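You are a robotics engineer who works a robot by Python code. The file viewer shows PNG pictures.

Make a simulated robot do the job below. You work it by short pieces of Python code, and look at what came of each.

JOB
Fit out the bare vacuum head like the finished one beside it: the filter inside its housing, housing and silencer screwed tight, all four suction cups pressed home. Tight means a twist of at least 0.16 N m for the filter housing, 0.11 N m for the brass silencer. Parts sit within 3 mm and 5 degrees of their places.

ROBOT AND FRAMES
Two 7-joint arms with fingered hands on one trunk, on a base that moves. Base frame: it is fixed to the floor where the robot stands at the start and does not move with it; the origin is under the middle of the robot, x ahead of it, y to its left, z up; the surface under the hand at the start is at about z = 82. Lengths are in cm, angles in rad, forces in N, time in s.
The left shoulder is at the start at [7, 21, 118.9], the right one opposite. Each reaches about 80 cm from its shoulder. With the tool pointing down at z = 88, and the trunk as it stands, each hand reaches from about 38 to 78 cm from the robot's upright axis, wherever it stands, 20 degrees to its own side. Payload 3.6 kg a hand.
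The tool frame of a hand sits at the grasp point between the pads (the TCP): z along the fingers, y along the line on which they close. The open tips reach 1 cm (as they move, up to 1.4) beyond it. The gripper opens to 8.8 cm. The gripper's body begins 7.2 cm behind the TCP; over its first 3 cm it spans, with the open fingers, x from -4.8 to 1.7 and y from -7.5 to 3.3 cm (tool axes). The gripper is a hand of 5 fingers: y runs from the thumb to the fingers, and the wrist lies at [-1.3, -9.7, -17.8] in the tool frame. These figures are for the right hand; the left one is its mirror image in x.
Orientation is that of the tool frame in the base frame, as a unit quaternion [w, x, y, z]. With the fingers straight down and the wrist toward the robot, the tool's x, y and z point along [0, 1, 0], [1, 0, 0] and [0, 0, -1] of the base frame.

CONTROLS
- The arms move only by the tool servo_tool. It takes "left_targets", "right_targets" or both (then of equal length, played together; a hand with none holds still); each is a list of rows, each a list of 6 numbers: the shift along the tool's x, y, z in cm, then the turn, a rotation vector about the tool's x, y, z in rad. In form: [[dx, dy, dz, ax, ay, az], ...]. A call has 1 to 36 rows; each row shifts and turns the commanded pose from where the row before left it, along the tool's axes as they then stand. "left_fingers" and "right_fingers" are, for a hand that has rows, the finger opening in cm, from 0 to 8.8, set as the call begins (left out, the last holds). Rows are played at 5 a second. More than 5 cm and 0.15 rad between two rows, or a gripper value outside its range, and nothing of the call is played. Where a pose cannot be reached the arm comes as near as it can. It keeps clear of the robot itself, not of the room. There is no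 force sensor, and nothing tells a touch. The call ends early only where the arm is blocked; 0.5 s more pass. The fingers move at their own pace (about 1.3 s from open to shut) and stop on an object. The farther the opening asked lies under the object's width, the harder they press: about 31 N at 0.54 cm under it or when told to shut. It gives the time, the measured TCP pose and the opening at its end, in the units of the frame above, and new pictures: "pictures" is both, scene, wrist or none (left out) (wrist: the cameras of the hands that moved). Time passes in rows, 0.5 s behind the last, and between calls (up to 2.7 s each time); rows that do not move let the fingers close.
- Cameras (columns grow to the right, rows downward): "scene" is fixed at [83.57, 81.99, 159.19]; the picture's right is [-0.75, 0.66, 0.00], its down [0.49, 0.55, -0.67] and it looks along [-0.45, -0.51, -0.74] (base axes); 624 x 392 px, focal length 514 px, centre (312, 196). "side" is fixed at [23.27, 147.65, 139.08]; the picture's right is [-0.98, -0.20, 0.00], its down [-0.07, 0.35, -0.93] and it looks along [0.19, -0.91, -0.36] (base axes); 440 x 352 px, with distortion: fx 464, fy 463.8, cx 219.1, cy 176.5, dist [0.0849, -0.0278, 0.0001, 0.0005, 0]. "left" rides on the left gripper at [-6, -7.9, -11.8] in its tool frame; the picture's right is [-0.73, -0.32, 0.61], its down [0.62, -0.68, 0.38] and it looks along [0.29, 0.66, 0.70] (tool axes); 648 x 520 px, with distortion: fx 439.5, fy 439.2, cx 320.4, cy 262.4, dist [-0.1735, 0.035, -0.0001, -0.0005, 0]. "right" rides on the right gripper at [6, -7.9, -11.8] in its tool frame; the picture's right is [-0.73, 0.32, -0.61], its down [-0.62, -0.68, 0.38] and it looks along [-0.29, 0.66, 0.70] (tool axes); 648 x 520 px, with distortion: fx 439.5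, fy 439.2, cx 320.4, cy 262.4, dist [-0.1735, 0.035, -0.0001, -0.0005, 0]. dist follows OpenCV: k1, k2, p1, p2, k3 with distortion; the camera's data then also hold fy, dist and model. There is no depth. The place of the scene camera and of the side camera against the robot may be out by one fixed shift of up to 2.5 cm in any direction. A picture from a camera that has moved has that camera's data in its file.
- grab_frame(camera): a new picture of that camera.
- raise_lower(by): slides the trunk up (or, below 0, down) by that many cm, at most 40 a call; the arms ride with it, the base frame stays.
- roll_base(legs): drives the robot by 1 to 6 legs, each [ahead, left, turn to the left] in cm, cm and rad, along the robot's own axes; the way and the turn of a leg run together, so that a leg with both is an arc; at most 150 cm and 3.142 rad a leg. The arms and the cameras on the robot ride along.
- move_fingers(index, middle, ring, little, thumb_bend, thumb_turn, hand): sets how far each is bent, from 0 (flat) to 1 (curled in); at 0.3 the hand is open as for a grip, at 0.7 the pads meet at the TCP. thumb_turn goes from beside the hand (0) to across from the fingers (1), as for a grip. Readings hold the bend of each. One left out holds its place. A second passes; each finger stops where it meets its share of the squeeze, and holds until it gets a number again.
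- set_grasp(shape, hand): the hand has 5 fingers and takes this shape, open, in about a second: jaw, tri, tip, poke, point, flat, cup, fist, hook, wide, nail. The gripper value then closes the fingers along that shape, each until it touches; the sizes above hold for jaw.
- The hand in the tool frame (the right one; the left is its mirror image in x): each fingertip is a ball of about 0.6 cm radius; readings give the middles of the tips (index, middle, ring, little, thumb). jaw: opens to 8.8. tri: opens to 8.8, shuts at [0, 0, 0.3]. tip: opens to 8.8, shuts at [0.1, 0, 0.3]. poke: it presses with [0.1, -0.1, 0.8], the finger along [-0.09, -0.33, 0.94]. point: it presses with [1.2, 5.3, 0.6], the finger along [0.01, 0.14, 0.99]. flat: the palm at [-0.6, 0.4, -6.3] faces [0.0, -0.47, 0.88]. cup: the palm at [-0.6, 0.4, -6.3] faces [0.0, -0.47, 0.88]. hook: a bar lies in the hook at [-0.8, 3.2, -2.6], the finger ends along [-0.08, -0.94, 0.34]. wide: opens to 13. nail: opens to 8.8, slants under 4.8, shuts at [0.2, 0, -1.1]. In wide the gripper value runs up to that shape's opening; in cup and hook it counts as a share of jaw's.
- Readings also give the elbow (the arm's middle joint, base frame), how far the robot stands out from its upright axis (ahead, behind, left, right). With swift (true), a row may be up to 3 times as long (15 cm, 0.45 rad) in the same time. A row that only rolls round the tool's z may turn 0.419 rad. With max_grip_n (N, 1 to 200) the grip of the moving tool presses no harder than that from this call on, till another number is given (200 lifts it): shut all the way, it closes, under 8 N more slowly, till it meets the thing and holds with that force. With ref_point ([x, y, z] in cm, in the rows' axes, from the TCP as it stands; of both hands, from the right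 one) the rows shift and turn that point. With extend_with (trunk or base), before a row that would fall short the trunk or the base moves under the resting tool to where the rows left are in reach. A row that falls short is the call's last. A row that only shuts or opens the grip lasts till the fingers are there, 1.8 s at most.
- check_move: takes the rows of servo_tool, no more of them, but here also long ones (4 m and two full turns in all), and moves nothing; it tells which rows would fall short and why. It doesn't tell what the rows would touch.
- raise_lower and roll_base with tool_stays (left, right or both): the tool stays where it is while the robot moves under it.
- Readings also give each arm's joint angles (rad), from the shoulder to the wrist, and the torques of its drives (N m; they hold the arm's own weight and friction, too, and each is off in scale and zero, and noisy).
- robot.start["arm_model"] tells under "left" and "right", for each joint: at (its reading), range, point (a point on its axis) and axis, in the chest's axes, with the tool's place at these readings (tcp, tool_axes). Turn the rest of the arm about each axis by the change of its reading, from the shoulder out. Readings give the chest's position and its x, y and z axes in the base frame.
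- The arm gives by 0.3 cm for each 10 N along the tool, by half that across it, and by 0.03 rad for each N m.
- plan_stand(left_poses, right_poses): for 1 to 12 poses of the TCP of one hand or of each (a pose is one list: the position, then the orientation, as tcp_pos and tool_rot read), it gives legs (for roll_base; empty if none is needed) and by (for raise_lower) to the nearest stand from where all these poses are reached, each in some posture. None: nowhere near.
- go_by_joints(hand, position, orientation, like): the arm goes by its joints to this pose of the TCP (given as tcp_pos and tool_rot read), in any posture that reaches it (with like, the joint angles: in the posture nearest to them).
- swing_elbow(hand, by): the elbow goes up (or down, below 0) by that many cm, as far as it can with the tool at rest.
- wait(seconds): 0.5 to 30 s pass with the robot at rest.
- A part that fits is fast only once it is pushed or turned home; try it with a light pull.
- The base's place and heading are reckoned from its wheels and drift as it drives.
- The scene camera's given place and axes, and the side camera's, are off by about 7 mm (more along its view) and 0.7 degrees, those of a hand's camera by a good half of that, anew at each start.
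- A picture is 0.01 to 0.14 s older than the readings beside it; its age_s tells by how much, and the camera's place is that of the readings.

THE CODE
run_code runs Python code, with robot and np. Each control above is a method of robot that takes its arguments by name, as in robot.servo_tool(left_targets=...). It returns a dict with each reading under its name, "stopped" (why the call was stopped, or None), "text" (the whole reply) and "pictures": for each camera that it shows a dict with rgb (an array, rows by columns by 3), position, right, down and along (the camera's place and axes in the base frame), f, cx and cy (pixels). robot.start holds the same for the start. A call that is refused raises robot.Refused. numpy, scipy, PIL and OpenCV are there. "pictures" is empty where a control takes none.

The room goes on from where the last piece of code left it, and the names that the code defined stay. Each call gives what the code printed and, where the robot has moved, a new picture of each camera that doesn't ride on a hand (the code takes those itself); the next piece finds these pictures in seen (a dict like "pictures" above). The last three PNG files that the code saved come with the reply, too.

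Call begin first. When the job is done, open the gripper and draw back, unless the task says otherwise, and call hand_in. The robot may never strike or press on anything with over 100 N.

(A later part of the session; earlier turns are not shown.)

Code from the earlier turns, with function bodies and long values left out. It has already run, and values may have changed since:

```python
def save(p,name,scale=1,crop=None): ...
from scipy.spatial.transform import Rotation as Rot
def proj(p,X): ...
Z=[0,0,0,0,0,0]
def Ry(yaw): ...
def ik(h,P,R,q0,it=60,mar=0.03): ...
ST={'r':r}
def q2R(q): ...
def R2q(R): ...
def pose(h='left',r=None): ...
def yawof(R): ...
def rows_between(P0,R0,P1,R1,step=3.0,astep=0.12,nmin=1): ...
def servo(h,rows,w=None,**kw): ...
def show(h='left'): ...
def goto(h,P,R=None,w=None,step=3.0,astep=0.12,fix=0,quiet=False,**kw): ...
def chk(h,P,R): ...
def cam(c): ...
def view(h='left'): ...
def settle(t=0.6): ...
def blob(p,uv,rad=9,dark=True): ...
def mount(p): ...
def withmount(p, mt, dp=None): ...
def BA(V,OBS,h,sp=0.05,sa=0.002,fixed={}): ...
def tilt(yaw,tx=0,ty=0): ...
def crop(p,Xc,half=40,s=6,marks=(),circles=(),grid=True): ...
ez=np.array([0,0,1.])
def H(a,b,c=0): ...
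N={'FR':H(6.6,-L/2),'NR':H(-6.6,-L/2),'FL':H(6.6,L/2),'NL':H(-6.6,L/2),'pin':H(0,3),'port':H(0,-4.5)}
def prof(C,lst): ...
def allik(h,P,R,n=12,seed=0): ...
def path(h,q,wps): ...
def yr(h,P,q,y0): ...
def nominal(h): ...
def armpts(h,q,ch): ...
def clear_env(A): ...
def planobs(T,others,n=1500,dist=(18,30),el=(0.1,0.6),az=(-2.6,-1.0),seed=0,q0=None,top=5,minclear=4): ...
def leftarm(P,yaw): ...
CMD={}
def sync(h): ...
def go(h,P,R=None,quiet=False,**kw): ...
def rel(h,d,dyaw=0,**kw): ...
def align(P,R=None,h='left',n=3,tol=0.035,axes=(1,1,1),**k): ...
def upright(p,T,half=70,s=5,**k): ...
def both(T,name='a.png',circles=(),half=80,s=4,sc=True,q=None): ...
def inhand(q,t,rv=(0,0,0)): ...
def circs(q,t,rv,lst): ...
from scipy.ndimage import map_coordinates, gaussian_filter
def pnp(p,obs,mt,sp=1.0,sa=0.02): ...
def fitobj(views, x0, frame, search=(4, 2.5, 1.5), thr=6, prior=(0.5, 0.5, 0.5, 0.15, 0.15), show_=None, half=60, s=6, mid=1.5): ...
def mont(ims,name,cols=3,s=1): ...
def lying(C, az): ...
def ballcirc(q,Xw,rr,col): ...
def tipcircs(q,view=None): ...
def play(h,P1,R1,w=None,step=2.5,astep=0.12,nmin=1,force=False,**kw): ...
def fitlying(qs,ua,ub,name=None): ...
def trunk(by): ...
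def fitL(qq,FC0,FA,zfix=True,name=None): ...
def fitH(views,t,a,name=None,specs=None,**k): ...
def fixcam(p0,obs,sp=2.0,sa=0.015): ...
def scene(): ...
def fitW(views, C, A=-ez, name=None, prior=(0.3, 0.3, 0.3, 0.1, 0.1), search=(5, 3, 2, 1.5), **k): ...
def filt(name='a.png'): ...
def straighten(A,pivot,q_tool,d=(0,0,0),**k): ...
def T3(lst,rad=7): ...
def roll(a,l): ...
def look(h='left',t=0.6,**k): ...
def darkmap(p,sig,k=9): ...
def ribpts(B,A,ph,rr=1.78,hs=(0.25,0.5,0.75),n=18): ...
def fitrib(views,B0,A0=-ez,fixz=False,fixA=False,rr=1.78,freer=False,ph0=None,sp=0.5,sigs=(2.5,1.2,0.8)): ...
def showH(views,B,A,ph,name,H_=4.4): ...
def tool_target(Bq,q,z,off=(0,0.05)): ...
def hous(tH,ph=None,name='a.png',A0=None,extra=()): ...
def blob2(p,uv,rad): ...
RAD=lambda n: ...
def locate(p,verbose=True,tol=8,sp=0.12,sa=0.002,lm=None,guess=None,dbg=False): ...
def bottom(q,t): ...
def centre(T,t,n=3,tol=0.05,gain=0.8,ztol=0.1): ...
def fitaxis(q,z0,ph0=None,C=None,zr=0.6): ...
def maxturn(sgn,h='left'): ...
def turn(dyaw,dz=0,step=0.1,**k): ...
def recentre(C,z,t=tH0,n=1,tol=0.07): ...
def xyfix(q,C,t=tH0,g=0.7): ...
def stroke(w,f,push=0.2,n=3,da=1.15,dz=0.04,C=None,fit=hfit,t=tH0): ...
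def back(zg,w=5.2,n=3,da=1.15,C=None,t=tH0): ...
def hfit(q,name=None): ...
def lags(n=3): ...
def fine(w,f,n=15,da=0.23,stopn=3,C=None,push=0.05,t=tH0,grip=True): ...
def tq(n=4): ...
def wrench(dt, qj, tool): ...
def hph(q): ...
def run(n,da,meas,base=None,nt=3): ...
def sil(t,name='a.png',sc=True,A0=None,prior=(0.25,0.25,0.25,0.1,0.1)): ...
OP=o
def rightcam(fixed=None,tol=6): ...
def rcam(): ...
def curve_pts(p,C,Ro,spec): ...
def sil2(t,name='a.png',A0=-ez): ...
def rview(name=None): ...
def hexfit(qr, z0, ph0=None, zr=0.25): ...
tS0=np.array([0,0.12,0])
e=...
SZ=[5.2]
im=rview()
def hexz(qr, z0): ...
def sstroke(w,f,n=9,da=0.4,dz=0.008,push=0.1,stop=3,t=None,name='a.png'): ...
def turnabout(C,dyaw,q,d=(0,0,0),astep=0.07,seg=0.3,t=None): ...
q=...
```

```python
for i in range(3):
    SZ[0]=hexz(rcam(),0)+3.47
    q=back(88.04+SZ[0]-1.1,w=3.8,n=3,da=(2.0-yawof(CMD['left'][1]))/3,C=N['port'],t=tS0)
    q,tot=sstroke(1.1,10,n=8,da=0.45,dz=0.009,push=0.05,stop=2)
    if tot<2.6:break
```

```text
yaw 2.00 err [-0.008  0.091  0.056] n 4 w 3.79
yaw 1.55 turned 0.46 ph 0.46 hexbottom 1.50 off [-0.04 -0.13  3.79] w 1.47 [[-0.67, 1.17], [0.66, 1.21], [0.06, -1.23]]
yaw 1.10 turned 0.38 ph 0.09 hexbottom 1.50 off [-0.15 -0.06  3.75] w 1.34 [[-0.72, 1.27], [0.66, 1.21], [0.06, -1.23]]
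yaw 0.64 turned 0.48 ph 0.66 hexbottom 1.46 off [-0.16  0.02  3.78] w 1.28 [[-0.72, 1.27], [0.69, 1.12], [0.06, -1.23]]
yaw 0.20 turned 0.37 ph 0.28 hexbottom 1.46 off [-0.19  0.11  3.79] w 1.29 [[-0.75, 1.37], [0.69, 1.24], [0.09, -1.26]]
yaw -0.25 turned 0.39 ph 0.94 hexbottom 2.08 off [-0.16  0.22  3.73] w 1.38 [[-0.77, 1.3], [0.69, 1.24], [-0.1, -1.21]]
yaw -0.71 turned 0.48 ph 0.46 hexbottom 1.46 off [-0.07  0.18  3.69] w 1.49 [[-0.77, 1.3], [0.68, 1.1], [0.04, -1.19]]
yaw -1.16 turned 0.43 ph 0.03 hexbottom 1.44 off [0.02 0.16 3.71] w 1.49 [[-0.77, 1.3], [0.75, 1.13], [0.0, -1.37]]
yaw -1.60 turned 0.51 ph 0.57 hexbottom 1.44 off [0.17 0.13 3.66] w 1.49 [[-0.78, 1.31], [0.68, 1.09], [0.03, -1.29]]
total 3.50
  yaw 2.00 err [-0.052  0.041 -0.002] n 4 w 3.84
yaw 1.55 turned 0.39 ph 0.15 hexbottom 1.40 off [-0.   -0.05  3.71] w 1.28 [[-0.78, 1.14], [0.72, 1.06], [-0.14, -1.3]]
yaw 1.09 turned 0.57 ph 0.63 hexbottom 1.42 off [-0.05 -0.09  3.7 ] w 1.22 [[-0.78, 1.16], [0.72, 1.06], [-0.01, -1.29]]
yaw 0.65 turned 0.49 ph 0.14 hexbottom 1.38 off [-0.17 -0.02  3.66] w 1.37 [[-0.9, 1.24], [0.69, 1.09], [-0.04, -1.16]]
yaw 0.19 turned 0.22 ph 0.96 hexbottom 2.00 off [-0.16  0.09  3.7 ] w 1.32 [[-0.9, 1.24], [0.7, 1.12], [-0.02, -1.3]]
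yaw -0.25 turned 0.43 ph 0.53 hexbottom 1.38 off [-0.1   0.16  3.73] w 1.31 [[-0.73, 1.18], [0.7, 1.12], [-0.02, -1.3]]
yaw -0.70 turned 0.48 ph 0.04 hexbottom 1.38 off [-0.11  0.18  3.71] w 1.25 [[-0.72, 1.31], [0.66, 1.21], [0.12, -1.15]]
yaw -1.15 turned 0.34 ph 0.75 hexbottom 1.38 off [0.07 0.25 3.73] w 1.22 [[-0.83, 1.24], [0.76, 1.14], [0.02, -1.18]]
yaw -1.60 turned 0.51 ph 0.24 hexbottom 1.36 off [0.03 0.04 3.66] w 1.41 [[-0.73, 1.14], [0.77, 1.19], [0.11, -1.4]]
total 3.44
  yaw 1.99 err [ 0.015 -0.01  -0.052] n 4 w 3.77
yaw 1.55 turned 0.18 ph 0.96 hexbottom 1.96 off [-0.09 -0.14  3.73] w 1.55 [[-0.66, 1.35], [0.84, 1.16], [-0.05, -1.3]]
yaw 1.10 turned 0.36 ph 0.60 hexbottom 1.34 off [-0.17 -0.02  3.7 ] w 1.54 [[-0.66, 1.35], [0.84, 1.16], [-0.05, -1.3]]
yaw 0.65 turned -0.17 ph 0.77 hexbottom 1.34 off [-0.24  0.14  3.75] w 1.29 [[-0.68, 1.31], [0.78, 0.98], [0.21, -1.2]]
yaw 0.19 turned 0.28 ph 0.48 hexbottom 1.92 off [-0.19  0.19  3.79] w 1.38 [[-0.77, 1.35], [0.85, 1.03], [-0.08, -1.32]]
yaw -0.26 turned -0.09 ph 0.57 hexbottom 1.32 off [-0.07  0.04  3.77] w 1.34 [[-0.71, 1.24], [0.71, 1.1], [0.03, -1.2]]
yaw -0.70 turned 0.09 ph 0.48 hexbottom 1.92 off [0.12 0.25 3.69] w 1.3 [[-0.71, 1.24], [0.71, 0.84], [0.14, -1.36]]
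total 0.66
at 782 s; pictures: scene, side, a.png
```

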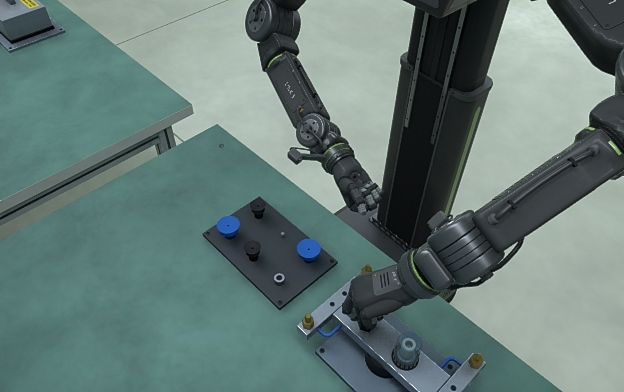

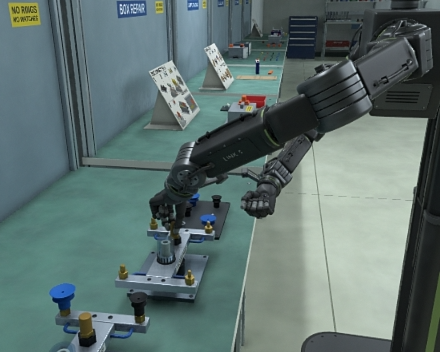

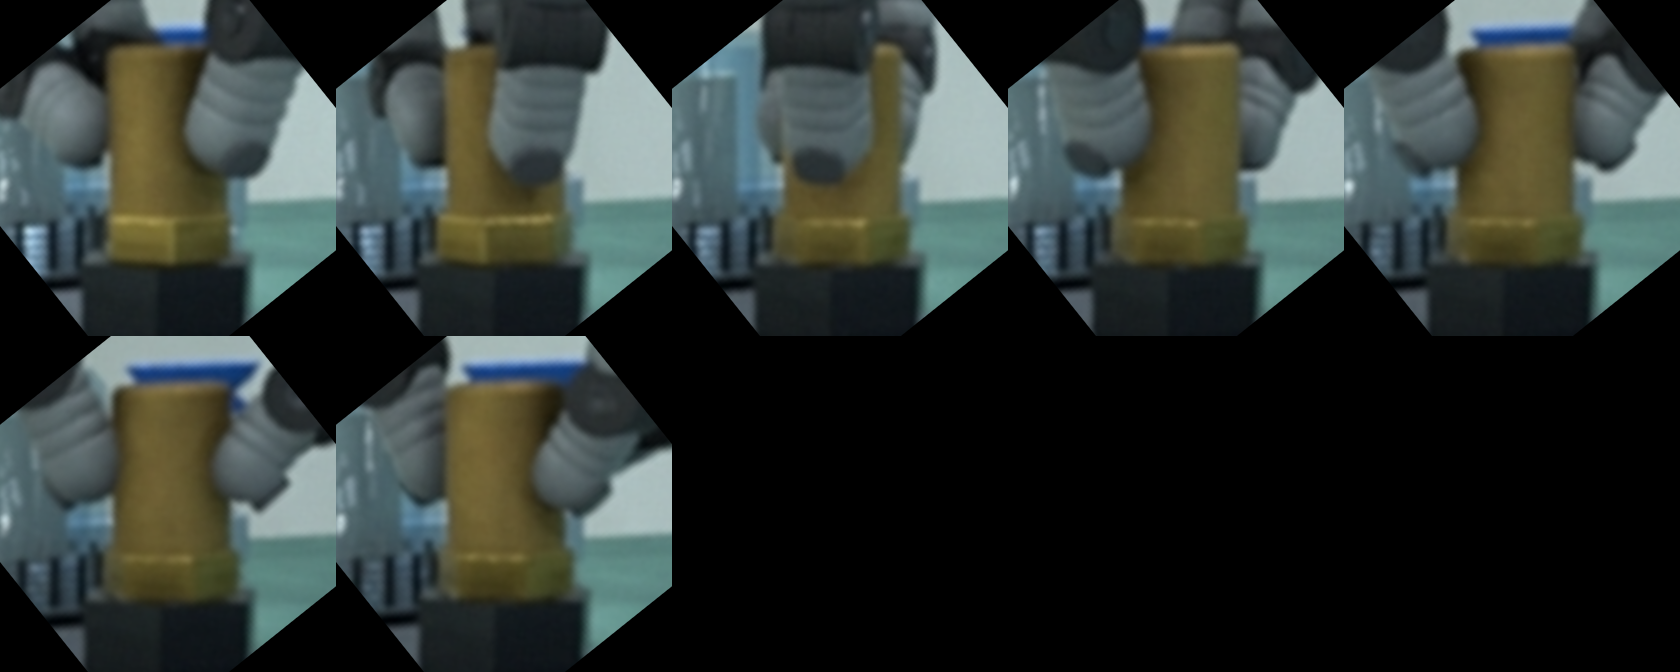

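```python
SZ[0]=4.8
q=back(91.6,w=3.8,n=2,da=(0.8-yawof(CMD['left'][1]))/2,C=N['port'],t=tS0)
P_start,R_start=CMD['left']
def run(n,da,base=None,nt=3,fb=0):
    out=[];ims=[];q=look(t=0,verbose=False)
    for k in range(n):
        turnabout(N['port'],-da,q,xyfix(q,N['port'],tS0,fb),astep=0.05);t=tq(nt);q=look(t=0,verbose=False);out.append(t);tp=np.array(ST['r']['left_fingertips']);qr=rcam()
        if base is not None:
            print('yaw %.2f ph %.2f'%(yawof(q['tool'][1]),hexfit(qr,4.8)),'off',np.round(bottom(q,tS0)-N['port'],2),'w',ST['r']['left_width'],tp[[0,1,4],:2].tolist(),'dT7 %.2f'%(t-base[k])[6],'W',np.round(wrench(t-base[k],ST['r']['left_joint angles'],q['tool']),2))
            ims.append(upright(qr,N['port']+2.8*ez,42,4))
    if ims: mont(ims,'a.png',4)
    return out,q
base,q=run(8,0.15)
go('left',P_start,R_start,astep=0.12,quiet=True);q=recentre(N['port'],91.6,tS0,n=2)
print(hexfit(rcam(),4.8))
servo('left',[Z]*4,w=0.7,max_grip_n=24);q=look();print(ST['r']['left_width'])
t1,q=run(8,0.15,base)
```

```text
yaw 0.79 err [ 0.02   0.032 -0.063] n 2 w 3.72
  yaw 0.79 err [ 0.004 -0.018 -0.006] n 2 w 3.72
0.46499999999999997
 loc left ['b4', 'h1', 'h2'] 0.18 dp [ 0.074 -0.033  0.108] tool [52.37  59.648 91.617] z [ 0.    -0.006] yaw 0.791
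1.02
yaw 0.64 ph 0.40 off [-0.08  0.04  3.55] w 0.99 [[-0.72, 0.93], [0.79, 1.02], [-0.15, -1.27]] dT7 0.04 W [ 0.2  -2.77 -2.29 -0.    0.02  0.02]
yaw 0.50 ph 0.38 off [-0.01 -0.02  3.62] w 0.99 [[-0.76, 1.02], [0.85, 0.88], [-0.15, -1.27]] dT7 0.01 W [ 2.49 -0.1  -0.27 -0.01 -0.02 -0.07]
yaw 0.34 ph 0.39 off [0.09 0.24 3.57] w 0.77 [[-0.8, 0.9], [0.67, 0.69], [0.85, -0.17]] dT7 0.02 W [-1.94 -4.52  0.24 -0.03  0.04 -0.08]
yaw 0.20 ph 0.26 off [0.07 0.26 3.59] w 0.85 [[-0.65, 0.95], [0.81, 0.51], [0.68, -0.65]] dT7 0.19 W [-1.84 -8.5   0.12  0.02  0.05  0.01]
yaw 0.04 ph 0.39 off [0.04 0.08 3.69] w 0.9 [[-0.88, 1.08], [0.74, 0.93], [0.49, -1.41]] dT7 0.08 W [-1.69 -4.93  0.16 -0.01  0.06 -0.05]
yaw -0.11 ph 0.15 off [0.12 0.28 3.69] w 0.72 [[-0.76, 1.11], [0.79, 0.73], [0.68, -1.14]] dT7 0.14 W [-4.97 -5.53 -0.13 -0.    0.01  0.  ]
yaw -0.26 ph 0.15 off [0.19 0.17 3.68] w 0.75 [[-0.83, 1.08], [0.66, 0.8], [0.77, -1.21]] dT7 0.16 W [-3.2  -5.97 -1.16 -0.01  0.04 -0.02]
yaw -0.41 ph 0.39 off [0.14 0.2  3.64] w 0.68 [[-0.78, 1.15], [0.72, 0.77], [0.87, -0.99]] dT7 0.13 W [-3.1  -5.08 -1.7  -0.    0.06 -0.03]
at 845 s; pictures: scene, side, a.png
```

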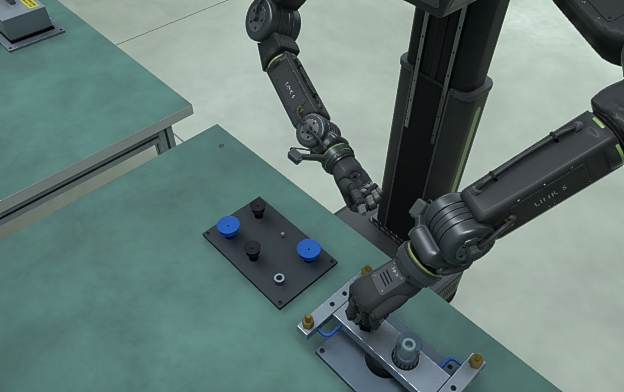

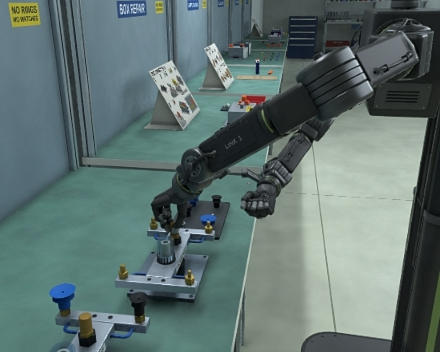

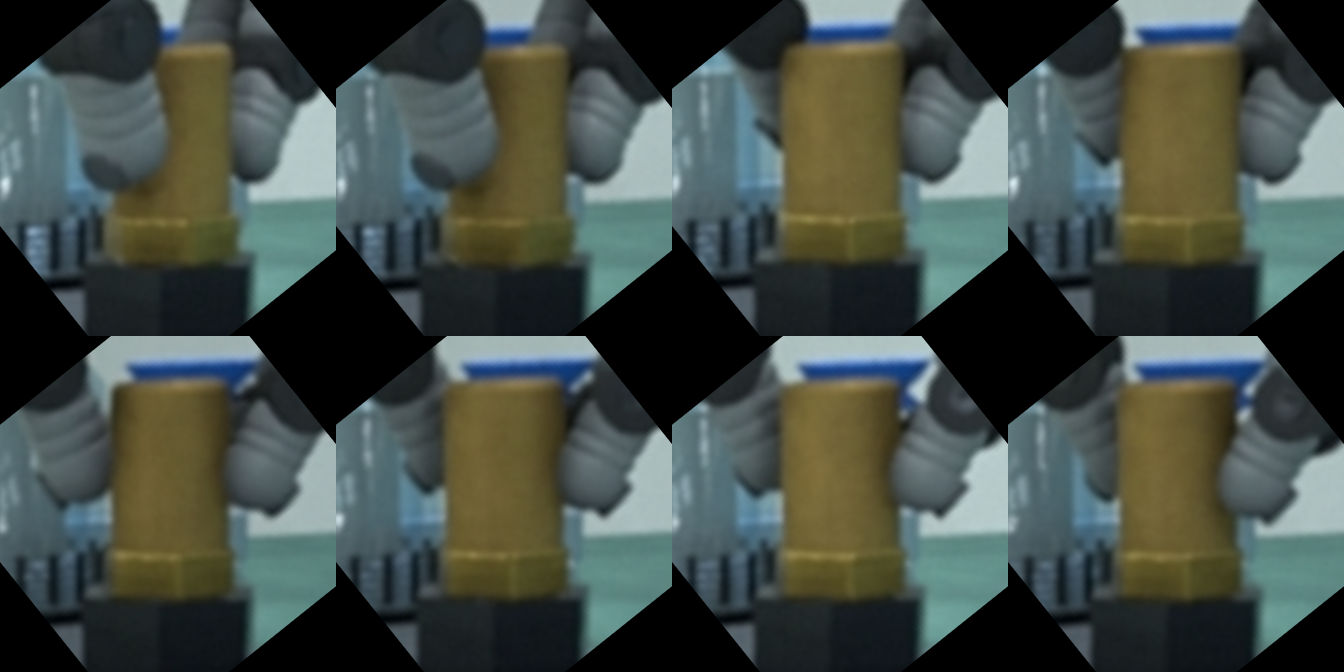

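```python
servo('left',[Z]*2,w=3.6)
go('right',OP[1]+[0,-11,0])
rel('left',[0,0,5],step=1.5)
Rt=tilt(-0.45,0,1.0)
Pt=np.r_[N['port'][:2],91.3]-Rt@np.array([0,0.08,0.3]);print(Pt)
go('left',Pt+[0,0,5.5],Rt)
ch=np.array(ST['r']['chest position']);print(ST['r']['left_joint angles'])
for psi in(-0.45,-0.9,-1.4):
    qq,ok=ik('left',Pt-ch,tilt(psi,0,1.0),ST['r']['left_joint angles'],100);A_=armpts('left',qq,ch);print(psi,ok,np.round(qq,2),'cam',A_[18],'wrist',A_[12])
q=look();save(q,'a.png',1.5)
pR=cam('right');qr=locate(pR,sp=0.4,sa=0.006,tol=8,dbg=True);save(pR,'b.png',3,(0,0,330,300))
```

```text
right t 848.0 P [37.74 35.21 93.69] yaw 1.469 zaxis [0.183 0.846 0.501] w 0.02 stop None
left t 849.3 P [52.26 59.86 96.59] yaw -0.409 zaxis [-0.002 -0.004 -1.   ] w 3.6 stop None
[52.297 59.501 91.462]
left t 852.3 P [52.06 58.94 97.22] yaw -0.458 zaxis [ 0.37   0.75  -0.548] w 3.59 stop None
[1.414, 1.086, -2.091, 2.037, -0.061, -1.255, 0.833]
-0.45 True [ 1.28  0.99 -2.12  1.86 -0.16 -1.22  0.97] cam [39.453 51.073 92.794  3.   ] wrist [ 37.351  50.863 102.179   6.   ]
-0.9 True [ 1.3   1.18 -2.16  1.85 -0.59 -0.73  1.02] cam [37.069 57.502 92.789  3.   ] wrist [ 35.085  58.225 102.173   6.   ]
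-1.4 True [ 1.21  1.28 -2.02  1.64 -2.03 -0.34  2.13] cam [37.975 65.047 92.789  3.   ] wrist [ 36.58   66.633 102.173   6.   ]
 loc left ['h1', 'h2', 'h3'] 0.17 dp [-0.081 -0.025  0.036] tool [52.064 58.953 97.262] z [0.372 0.749] yaw -0.460
b1 [-1.588  0.57 ] 1.4052328967793668 0.9883673524913138
b2 [-0.983  0.404] 1.0363270605756663 0.9726584231387742
b4 [-0.135  0.293] 2.475766779548563 0.9834101238220275
bB [-2.55   0.595] 1.412139007045165 0.9782230346267696
h1 [-1.244  0.961] 1.5677742253948121 0.9775139731347023
h2 [-0.759  0.866] 1.4336307161434005 0.9477581253277195
 loc right ['b1', 'b2', 'bB'] 0.09 dp [-0.046  0.092 -0.126] tool [37.547 35.263 93.68 ] z [0.183 0.846] yaw 1.469
at 853 s; pictures: scene, side, a.png, b.png
```

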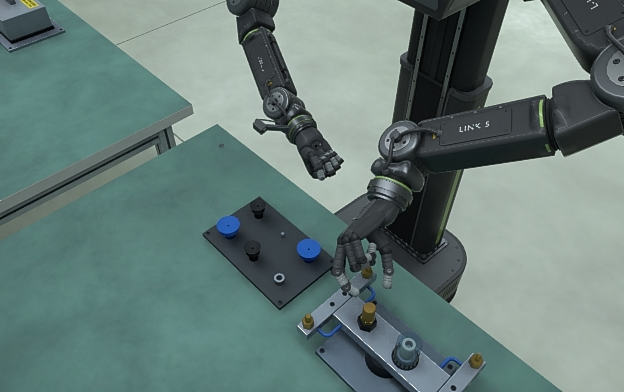

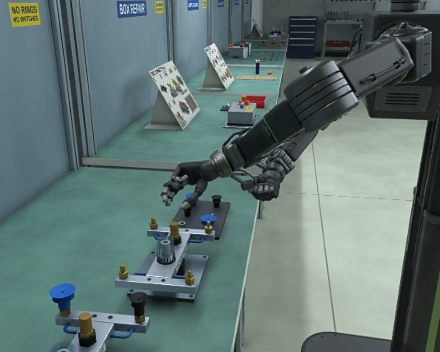

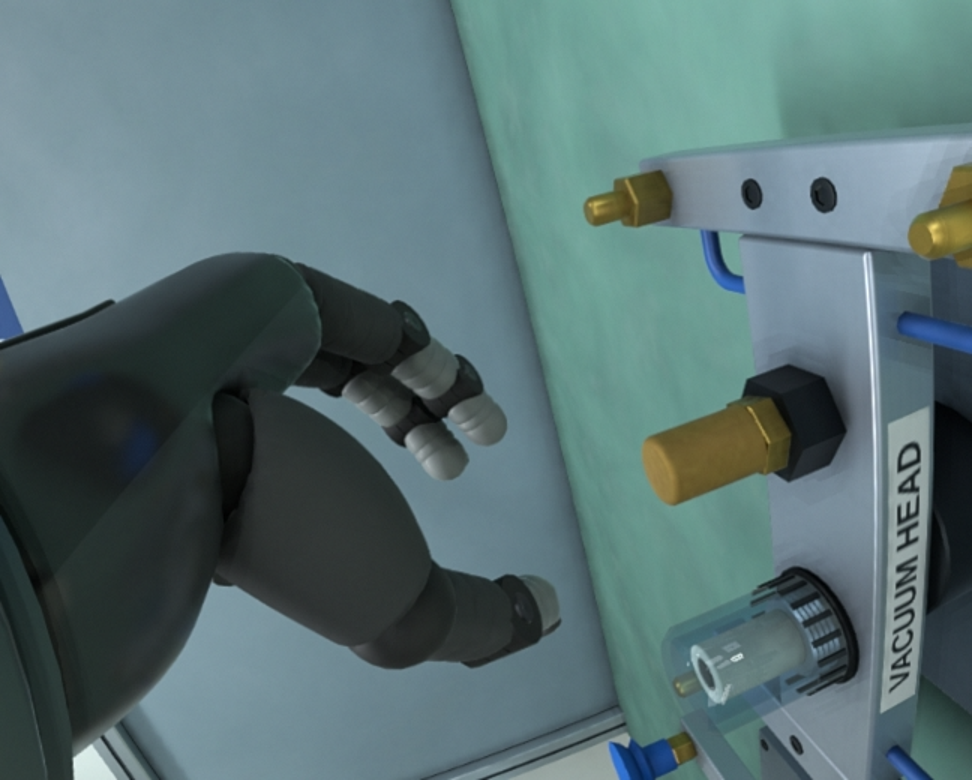

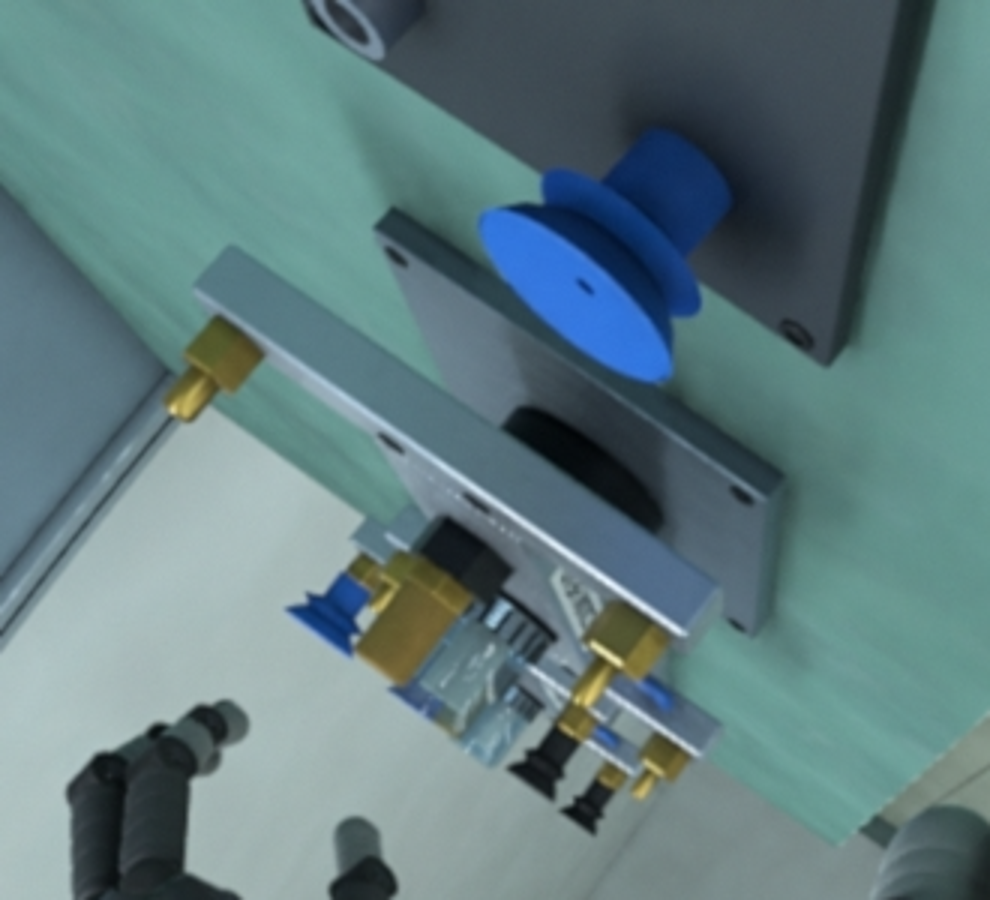

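```python
RC={k:qr[k] for k in('position','right','down','along')}
CMD['left']=(q['tool'][0],Rt)
tS1=np.array([0,0.1,0.3])
go('left',Pt+[0,0,2.5],Rt,step=1);q=recentre(N['port'],93.8,tS1,n=1)
rel('left',[0,0,-2.5],step=0.6);q=recentre(N['port'],91.3,tS1,n=2)
P_start,R_start=CMD['left']
def hexL(q):
    # phase from the vertical corner lines in the left picture, by best match of face-wise constant shading
    g=gaussian_filter(np.asarray(q['rgb']).astype(float)[:,:,:2].mean(2),0.5);v=(q['position']-N['port'])[:2];az=np.arctan2(v[1],v[0]);best=[];rc=0.92/np.cos(np.pi/6)
    e=np.array([-np.sin(az),np.cos(az),0])
    for ph in np.arange(0,np.pi/3,0.01):
        s=0
        for k in range(6):
            a=ph+k*np.pi/3
            if np.cos(a-az)<0.6:continue
            P=N['port']+rc*np.array([np.cos(a),np.sin(a),0])+np.outer(np.linspace(1.42,1.8,6),ez)
            u1=proj(q,P+0.06*e);u0=proj(q,P-0.06*e);s+=abs((map_coordinates(g,u1.T[::-1],order=1)-map_coordinates(g,u0.T[::-1],order=1)).mean())
        best.append((s,ph))
    return max(best)[1]
def run(n,da,base=None,nt=2,fb=0):
    out=[];q=look(t=0,verbose=False);ims=[upright(q,N['port']+2.6*ez,95,2)]
    for k in range(n):
        turnabout(N['port'],-da,q,xyfix(q,N['port'],tS1,fb),astep=0.05,t=tS1);t=tq(nt);q=look(t=0,verbose=False);out.append(t);tp=np.array(ST['r']['left_fingertips']);qr=rcam()
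        s='yaw %.2f phL %.2f phR %.2f '%(yawof(q['tool'][1]),hexL(q),hexfit(qr,4.8))+'off '+str(np.round(bottom(q,tS1)-N['port'],2))
        if base is not None:
            W=wrench(t-base[k],ST['r']['left_joint angles'],q['tool']);r_=(q['tool'][0]-N['port'])/100
            s+=' w %.2f '%ST['r']['left_width']+str(tp[[0,1,4]].tolist())+' F '+str(np.round(W[:3],1))+' Mz %.2f'%(W[5]+r_[0]*W[1]-r_[1]*W[0])
        print(s);ims.append(upright(q,N['port']+2.6*ez,95,2))
    mont(ims,'a.png',4)
    return out,q
base,q=run(7,0.13)
```

```text
left t 854.2 P [52.3  59.59 94.05] yaw -0.458 zaxis [ 0.37   0.75  -0.548] w 3.59 stop None
  yaw -0.46 err [-0.12   0.023  0.021] n 1 w 3.59
left t 857.4 P [52.24 59.49 91.55] yaw -0.457 zaxis [ 0.371  0.751 -0.546] w 3.59 stop None
  yaw -0.46 err [ 0.043  0.01  -0.01 ] n 2 w 3.59
yaw -0.59 phL 0.15 phR 0.24 off [0.08 0.07 3.22]
yaw -0.72 phL 0.18 phR 0.24 off [-0.12 -0.01  3.27]
yaw -0.84 phL 0.32 phR 0.24 off [-0.1   0.08  3.36]
yaw -0.98 phL 0.31 phR 0.24 off [-0.07  0.09  3.32]
yaw -1.11 phL 0.29 phR 0.24 off [-0.08  0.01  3.33]
yaw -1.23 phL 0.29 phR 0.24 off [-0.03  0.12  3.21]
yaw -1.36 phL 0.28 phR 0.24 off [-0.1   0.01  3.32]
at 874 s; pictures: scene, side, a.png
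```

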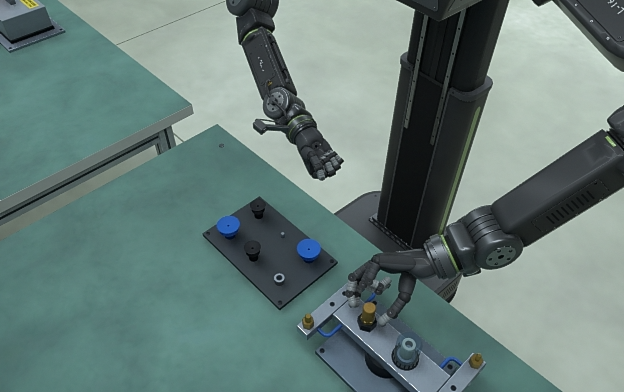

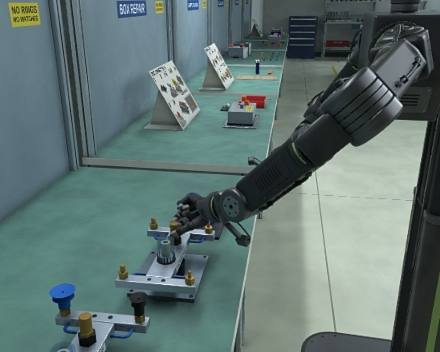

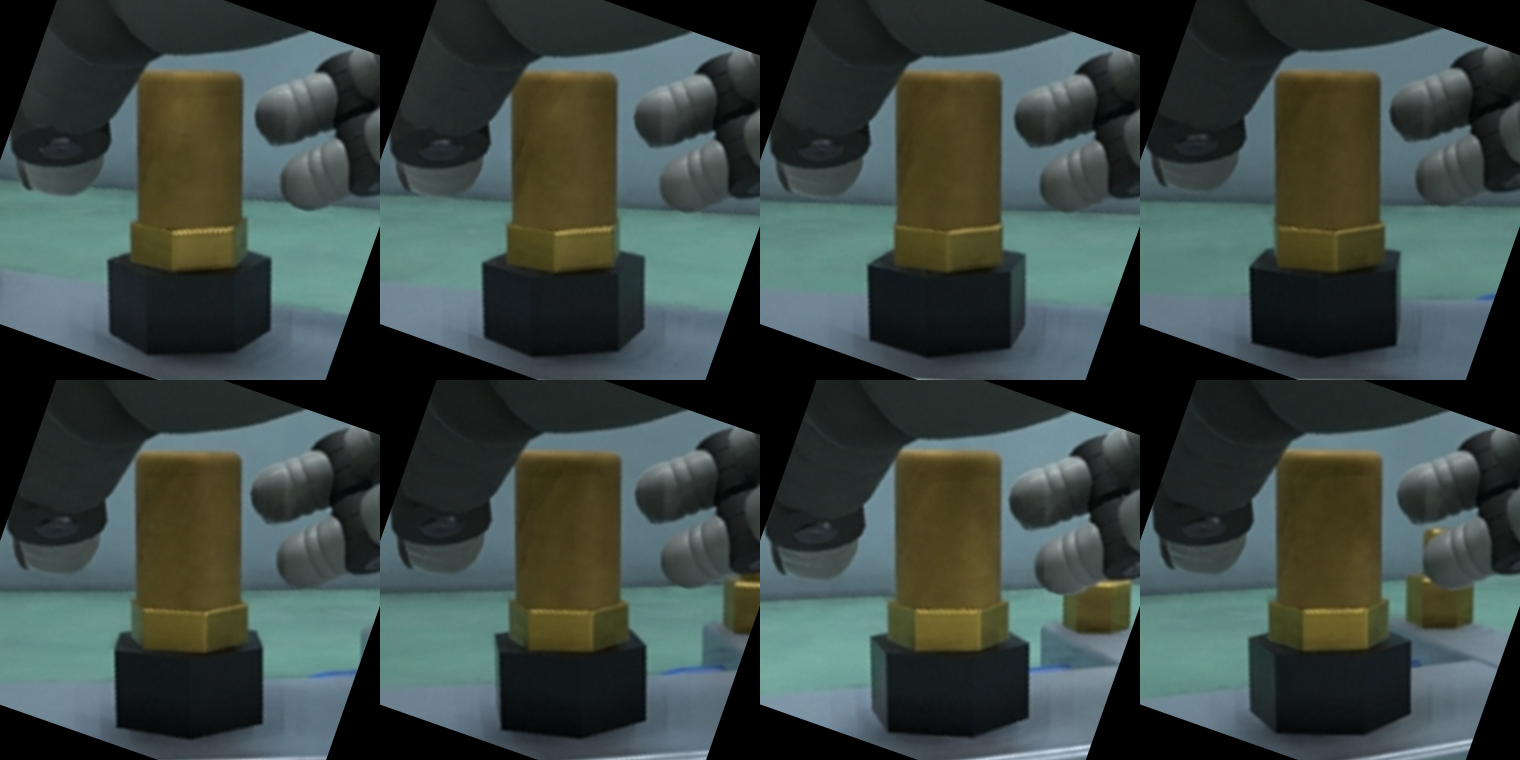

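```python
q=look(verbose=False);turnabout(N['port'],0.91,q,t=tS1,astep=0.1);q=recentre(N['port'],91.3,tS1,n=2);print(ST['r']['left_joint angles'])
servo('left',[Z]*4,w=1.0,max_grip_n=22);q=look();print(ST['r']['left_width'],ST['r']['left_fingertips'])
t1,q=run(6,0.13,base);print(ST['r']['left_joint angles'])
```

```text
yaw -0.46 err [ 0.053  0.063 -0.069] n 2 w 3.59
[1.204, 1.033, -1.991, 1.895, -0.175, -1.218, 0.895]
 loc left ['h1', 'h2'] 0.17 dp [-0.08  -0.062 -0.093] tool [52.219 59.414 91.508] z [0.37 0.75] yaw -0.456
1.21 [[-0.86, 1.17, 0.34], [0.92, 1.22, 0.37], [2.15, -0.38, -5.46], [3.14, -0.39, -5.9], [0.01, -1.34, 0.21]]
yaw -0.59 phL 0.15 phR 0.24 off [-0.1  -0.04  3.31] w 1.33 [[-0.67, 1.11, 0.3], [0.57, 1.23, 0.4], [0.01, -1.34, 0.21]] F [ 0.7  1.9 -0. ] Mz -0.25
yaw -0.71 phL 0.19 phR 0.24 off [-0.26 -0.13  3.35] w 1.33 [[-0.68, 1.21, 0.32], [0.81, 1.25, 0.4], [-0.14, -1.35, 0.27]] F [1.9 2.1 1.6] Mz -0.22
yaw -0.85 phL 0.32 phR 0.24 off [-0.35 -0.18  3.36] w 1.31 [[-0.69, 1.08, 0.38], [0.74, 1.23, 0.22], [-0.11, -1.34, 0.14]] F [2.3 3.9 2.3] Mz -0.36
yaw -0.97 phL 0.32 phR 0.33 off [-0.43 -0.25  3.38] w 1.18 [[-0.75, 0.85, 0.28], [0.49, 1.13, 0.3], [-0.08, -1.25, 0.23]] F [7.9 3.4 1.8] Mz -0.43
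yaw -1.11 phL 0.31 phR 0.32 off [-0.56 -0.15  3.34] w 1.31 [[-0.69, 0.97, 0.36], [0.71, 1.27, 0.3], [0.03, -1.04, 0.08]] F [7.7 4.9 2.2] Mz -0.28
yaw -1.24 phL 0.29 phR 0.65 off [-0.68 -0.11  3.33] w 1.23 [[-0.71, 0.91, 0.18], [0.63, 1.18, 0.28], [0.03, -0.99, 0.08]] F [9.5 4.7 6.1] Mz -0.10
[1.129, 1.311, -1.918, 1.768, -1.286, -0.314, 1.443]
at 894 s; pictures: scene, side, a.png
```

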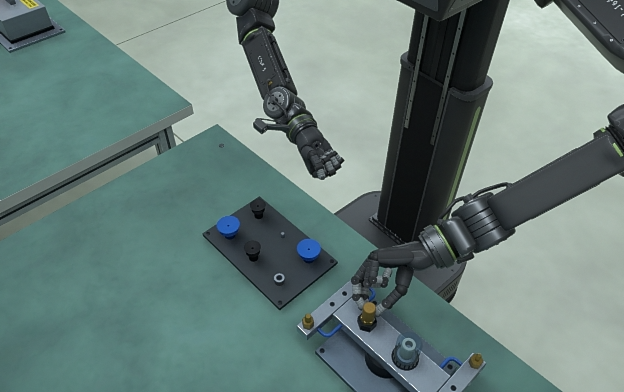

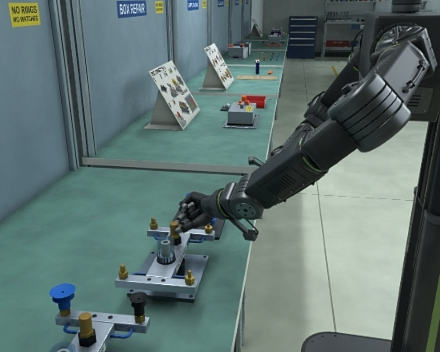

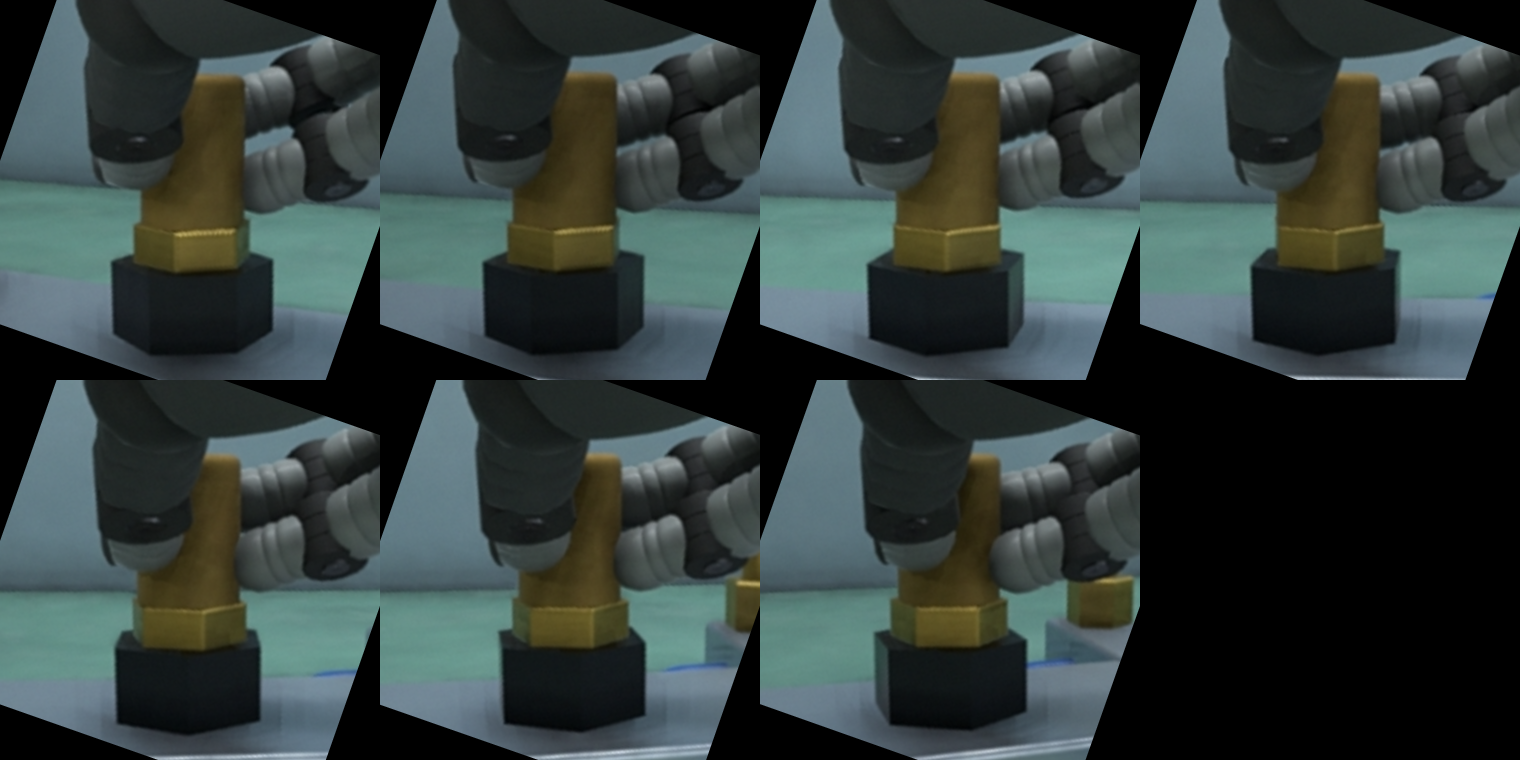

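```python
servo('left',[Z]*2,w=3.6)
q=look(verbose=False);turnabout(N['port'],0.78,q,t=tS1,astep=0.1);q=recentre(N['port'],91.3,tS1,n=2);print(ST['r']['left_joint angles'])
t2,q=run(6,0.13,base);print(ST['r']['left_joint angles'])
```

```text
yaw -0.46 err [-0.048  0.083  0.039] n 2 w 3.61
[1.185, 1.028, -1.976, 1.88, -0.183, -1.208, 0.895]
yaw -0.59 phL 0.24 phR 0.24 off [0.05 0.01 3.36] w 3.61 [[-0.62, 2.35, 0.35], [0.69, 2.38, 0.35], [-0.02, -2.48, 0.2]] F [-1.5  0.5  1.1] Mz -0.18
yaw -0.71 phL 0.19 phR 0.24 off [-0.18 -0.    3.27] w 3.61 [[-0.62, 2.35, 0.35], [0.69, 2.38, 0.35], [-0.02, -2.48, 0.2]] F [-1.6  0.9  1.3] Mz -0.22
yaw -0.84 phL 0.34 phR 0.24 off [-0.08  0.01  3.28] w 3.61 [[-0.62, 2.35, 0.35], [0.69, 2.38, 0.35], [-0.02, -2.48, 0.2]] F [-1.9  0.8  1.7] Mz -0.19
yaw -0.98 phL 0.32 phR 0.24 off [-0.19  0.05  3.31] w 3.61 [[-0.62, 2.35, 0.35], [0.69, 2.38, 0.35], [-0.02, -2.48, 0.2]] F [-3.7  1.2  2.8] Mz -0.20
yaw -1.11 phL 0.31 phR 0.24 off [-0.08  0.09  3.31] w 3.61 [[-0.62, 2.35, 0.35], [0.69, 2.38, 0.35], [-0.02, -2.48, 0.2]] F [-3.1  1.   2.4] Mz -0.10
yaw -1.24 phL 0.28 phR 0.24 off [0.01 0.08 3.29] w 3.61 [[-0.62, 2.35, 0.35], [0.69, 2.38, 0.35], [-0.02, -2.48, 0.2]] F [-2.4  0.7  1.9] Mz -0.04
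[1.117, 1.299, -1.904, 1.745, -1.33, -0.318, 1.489]
at 915 s; pictures: scene, side, a.png
```

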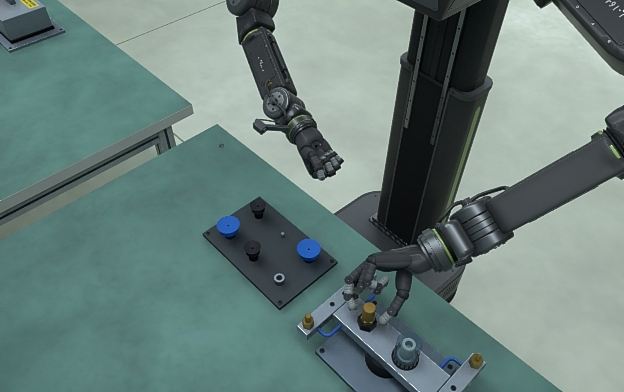

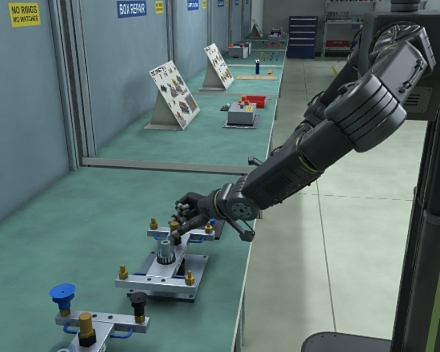

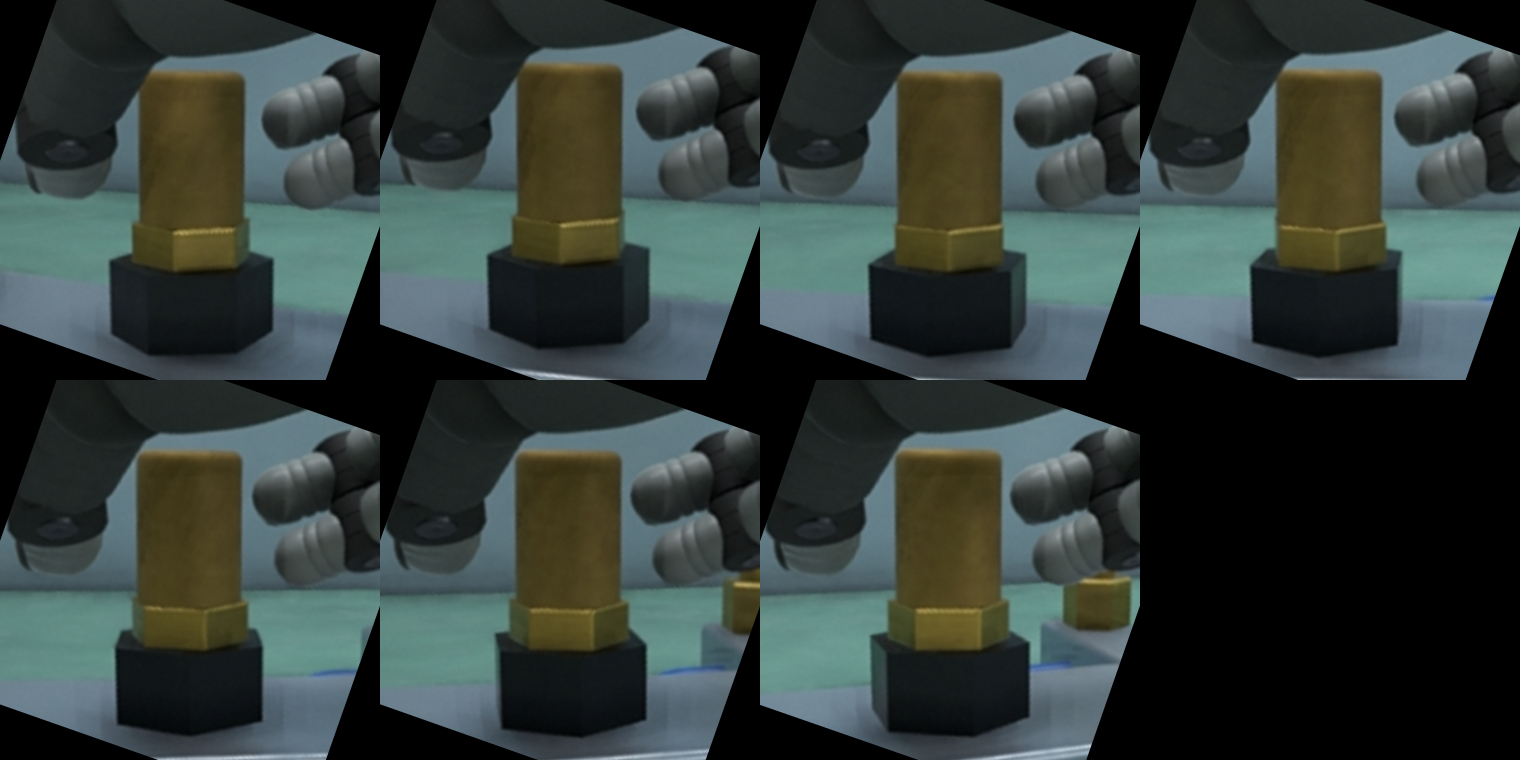

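```python
q=look(verbose=False);turnabout(N['port'],0.78,q,t=tS1,astep=0.1);q=recentre(N['port'],91.3,tS1,n=2);print(ST['r']['left_joint angles'])
servo('left',[Z]*4,w=0.8,max_grip_n=31);q=look();print(ST['r']['left_width'],ST['r']['left_fingertips'])
t3,q=run(5,0.13,t2);print(ST['r']['left_joint angles']);print(np.array(t3)-np.array(t2[:5]))
servo('left',[Z]*2,w=3.6)
```

```text
yaw -0.46 err [-0.098  0.015 -0.021] n 2 w 3.61
[1.154, 1.031, -1.936, 1.876, -0.188, -1.208, 0.871]
 loc left ['h1', 'h2'] 0.19 dp [-0.033 -0.085  0.018] tool [52.296 59.615 91.419] z [0.368 0.753] yaw -0.455
1.33 [[-0.77, 1.17, 0.16], [1.0, 1.19, 0.08], [2.11, -0.45, -5.57], [3.03, -0.38, -5.96], [0.0, -1.31, 0.22]]
yaw -0.59 phL 0.16 phR 0.24 off [-0.08  0.11  3.32] w 1.34 [[-0.48, 1.21, 0.3], [0.68, 1.23, 0.28], [0.0, -1.19, 0.14]] F [0.9 0.6 2.4] Mz -0.41
yaw -0.71 phL 0.20 phR 0.30 off [-0.12 -0.09  3.4 ] w 1.23 [[-0.54, 1.08, 0.21], [0.49, 1.14, 0.33], [-0.1, -1.28, 0.2]] F [ 3.4  0.5 -0.6] Mz -0.21
yaw -0.85 phL 0.32 phR 0.24 off [-0.37 -0.27  3.22] w 1.25 [[-0.73, 0.87, 0.21], [0.64, 1.27, 0.16], [0.1, -1.36, 0.24]] F [7.7 4.4 3.7] Mz -0.21
yaw -0.98 phL 0.35 phR 0.30 off [-0.31 -0.28  3.3 ] w 1.25 [[-0.63, 0.79, 0.24], [0.72, 1.24, 0.2], [0.02, -1.2, 0.13]] F [9.8 3.6 2.8] Mz -0.12
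yaw -1.11 phL 0.28 phR 0.32 off [-0.63 -0.18  3.3 ] w 1.23 [[-0.64, 0.8, 0.23], [0.78, 1.21, 0.16], [0.01, -0.98, 0.07]] F [11.7  4.2  5.5] Mz -0.15
[1.133, 1.281, -1.943, 1.817, -0.888, -0.44, 1.114]
[[ 1.26   0.32   1.055  0.05  -0.635  0.07  -0.16 ]
 [ 0.995 -0.35   0.785 -0.535 -0.335  0.115 -0.12 ]
 [ 4.805  1.665  3.52  -2.68  -0.81  -1.18  -0.295]
 [ 4.94   0.92   4.09  -2.715 -0.66  -1.35  -0.255]
 [ 7.02   1.205  5.835 -3.015 -0.575 -2.115 -0.385]]
at 936 s; pictures: scene, side, a.png
```

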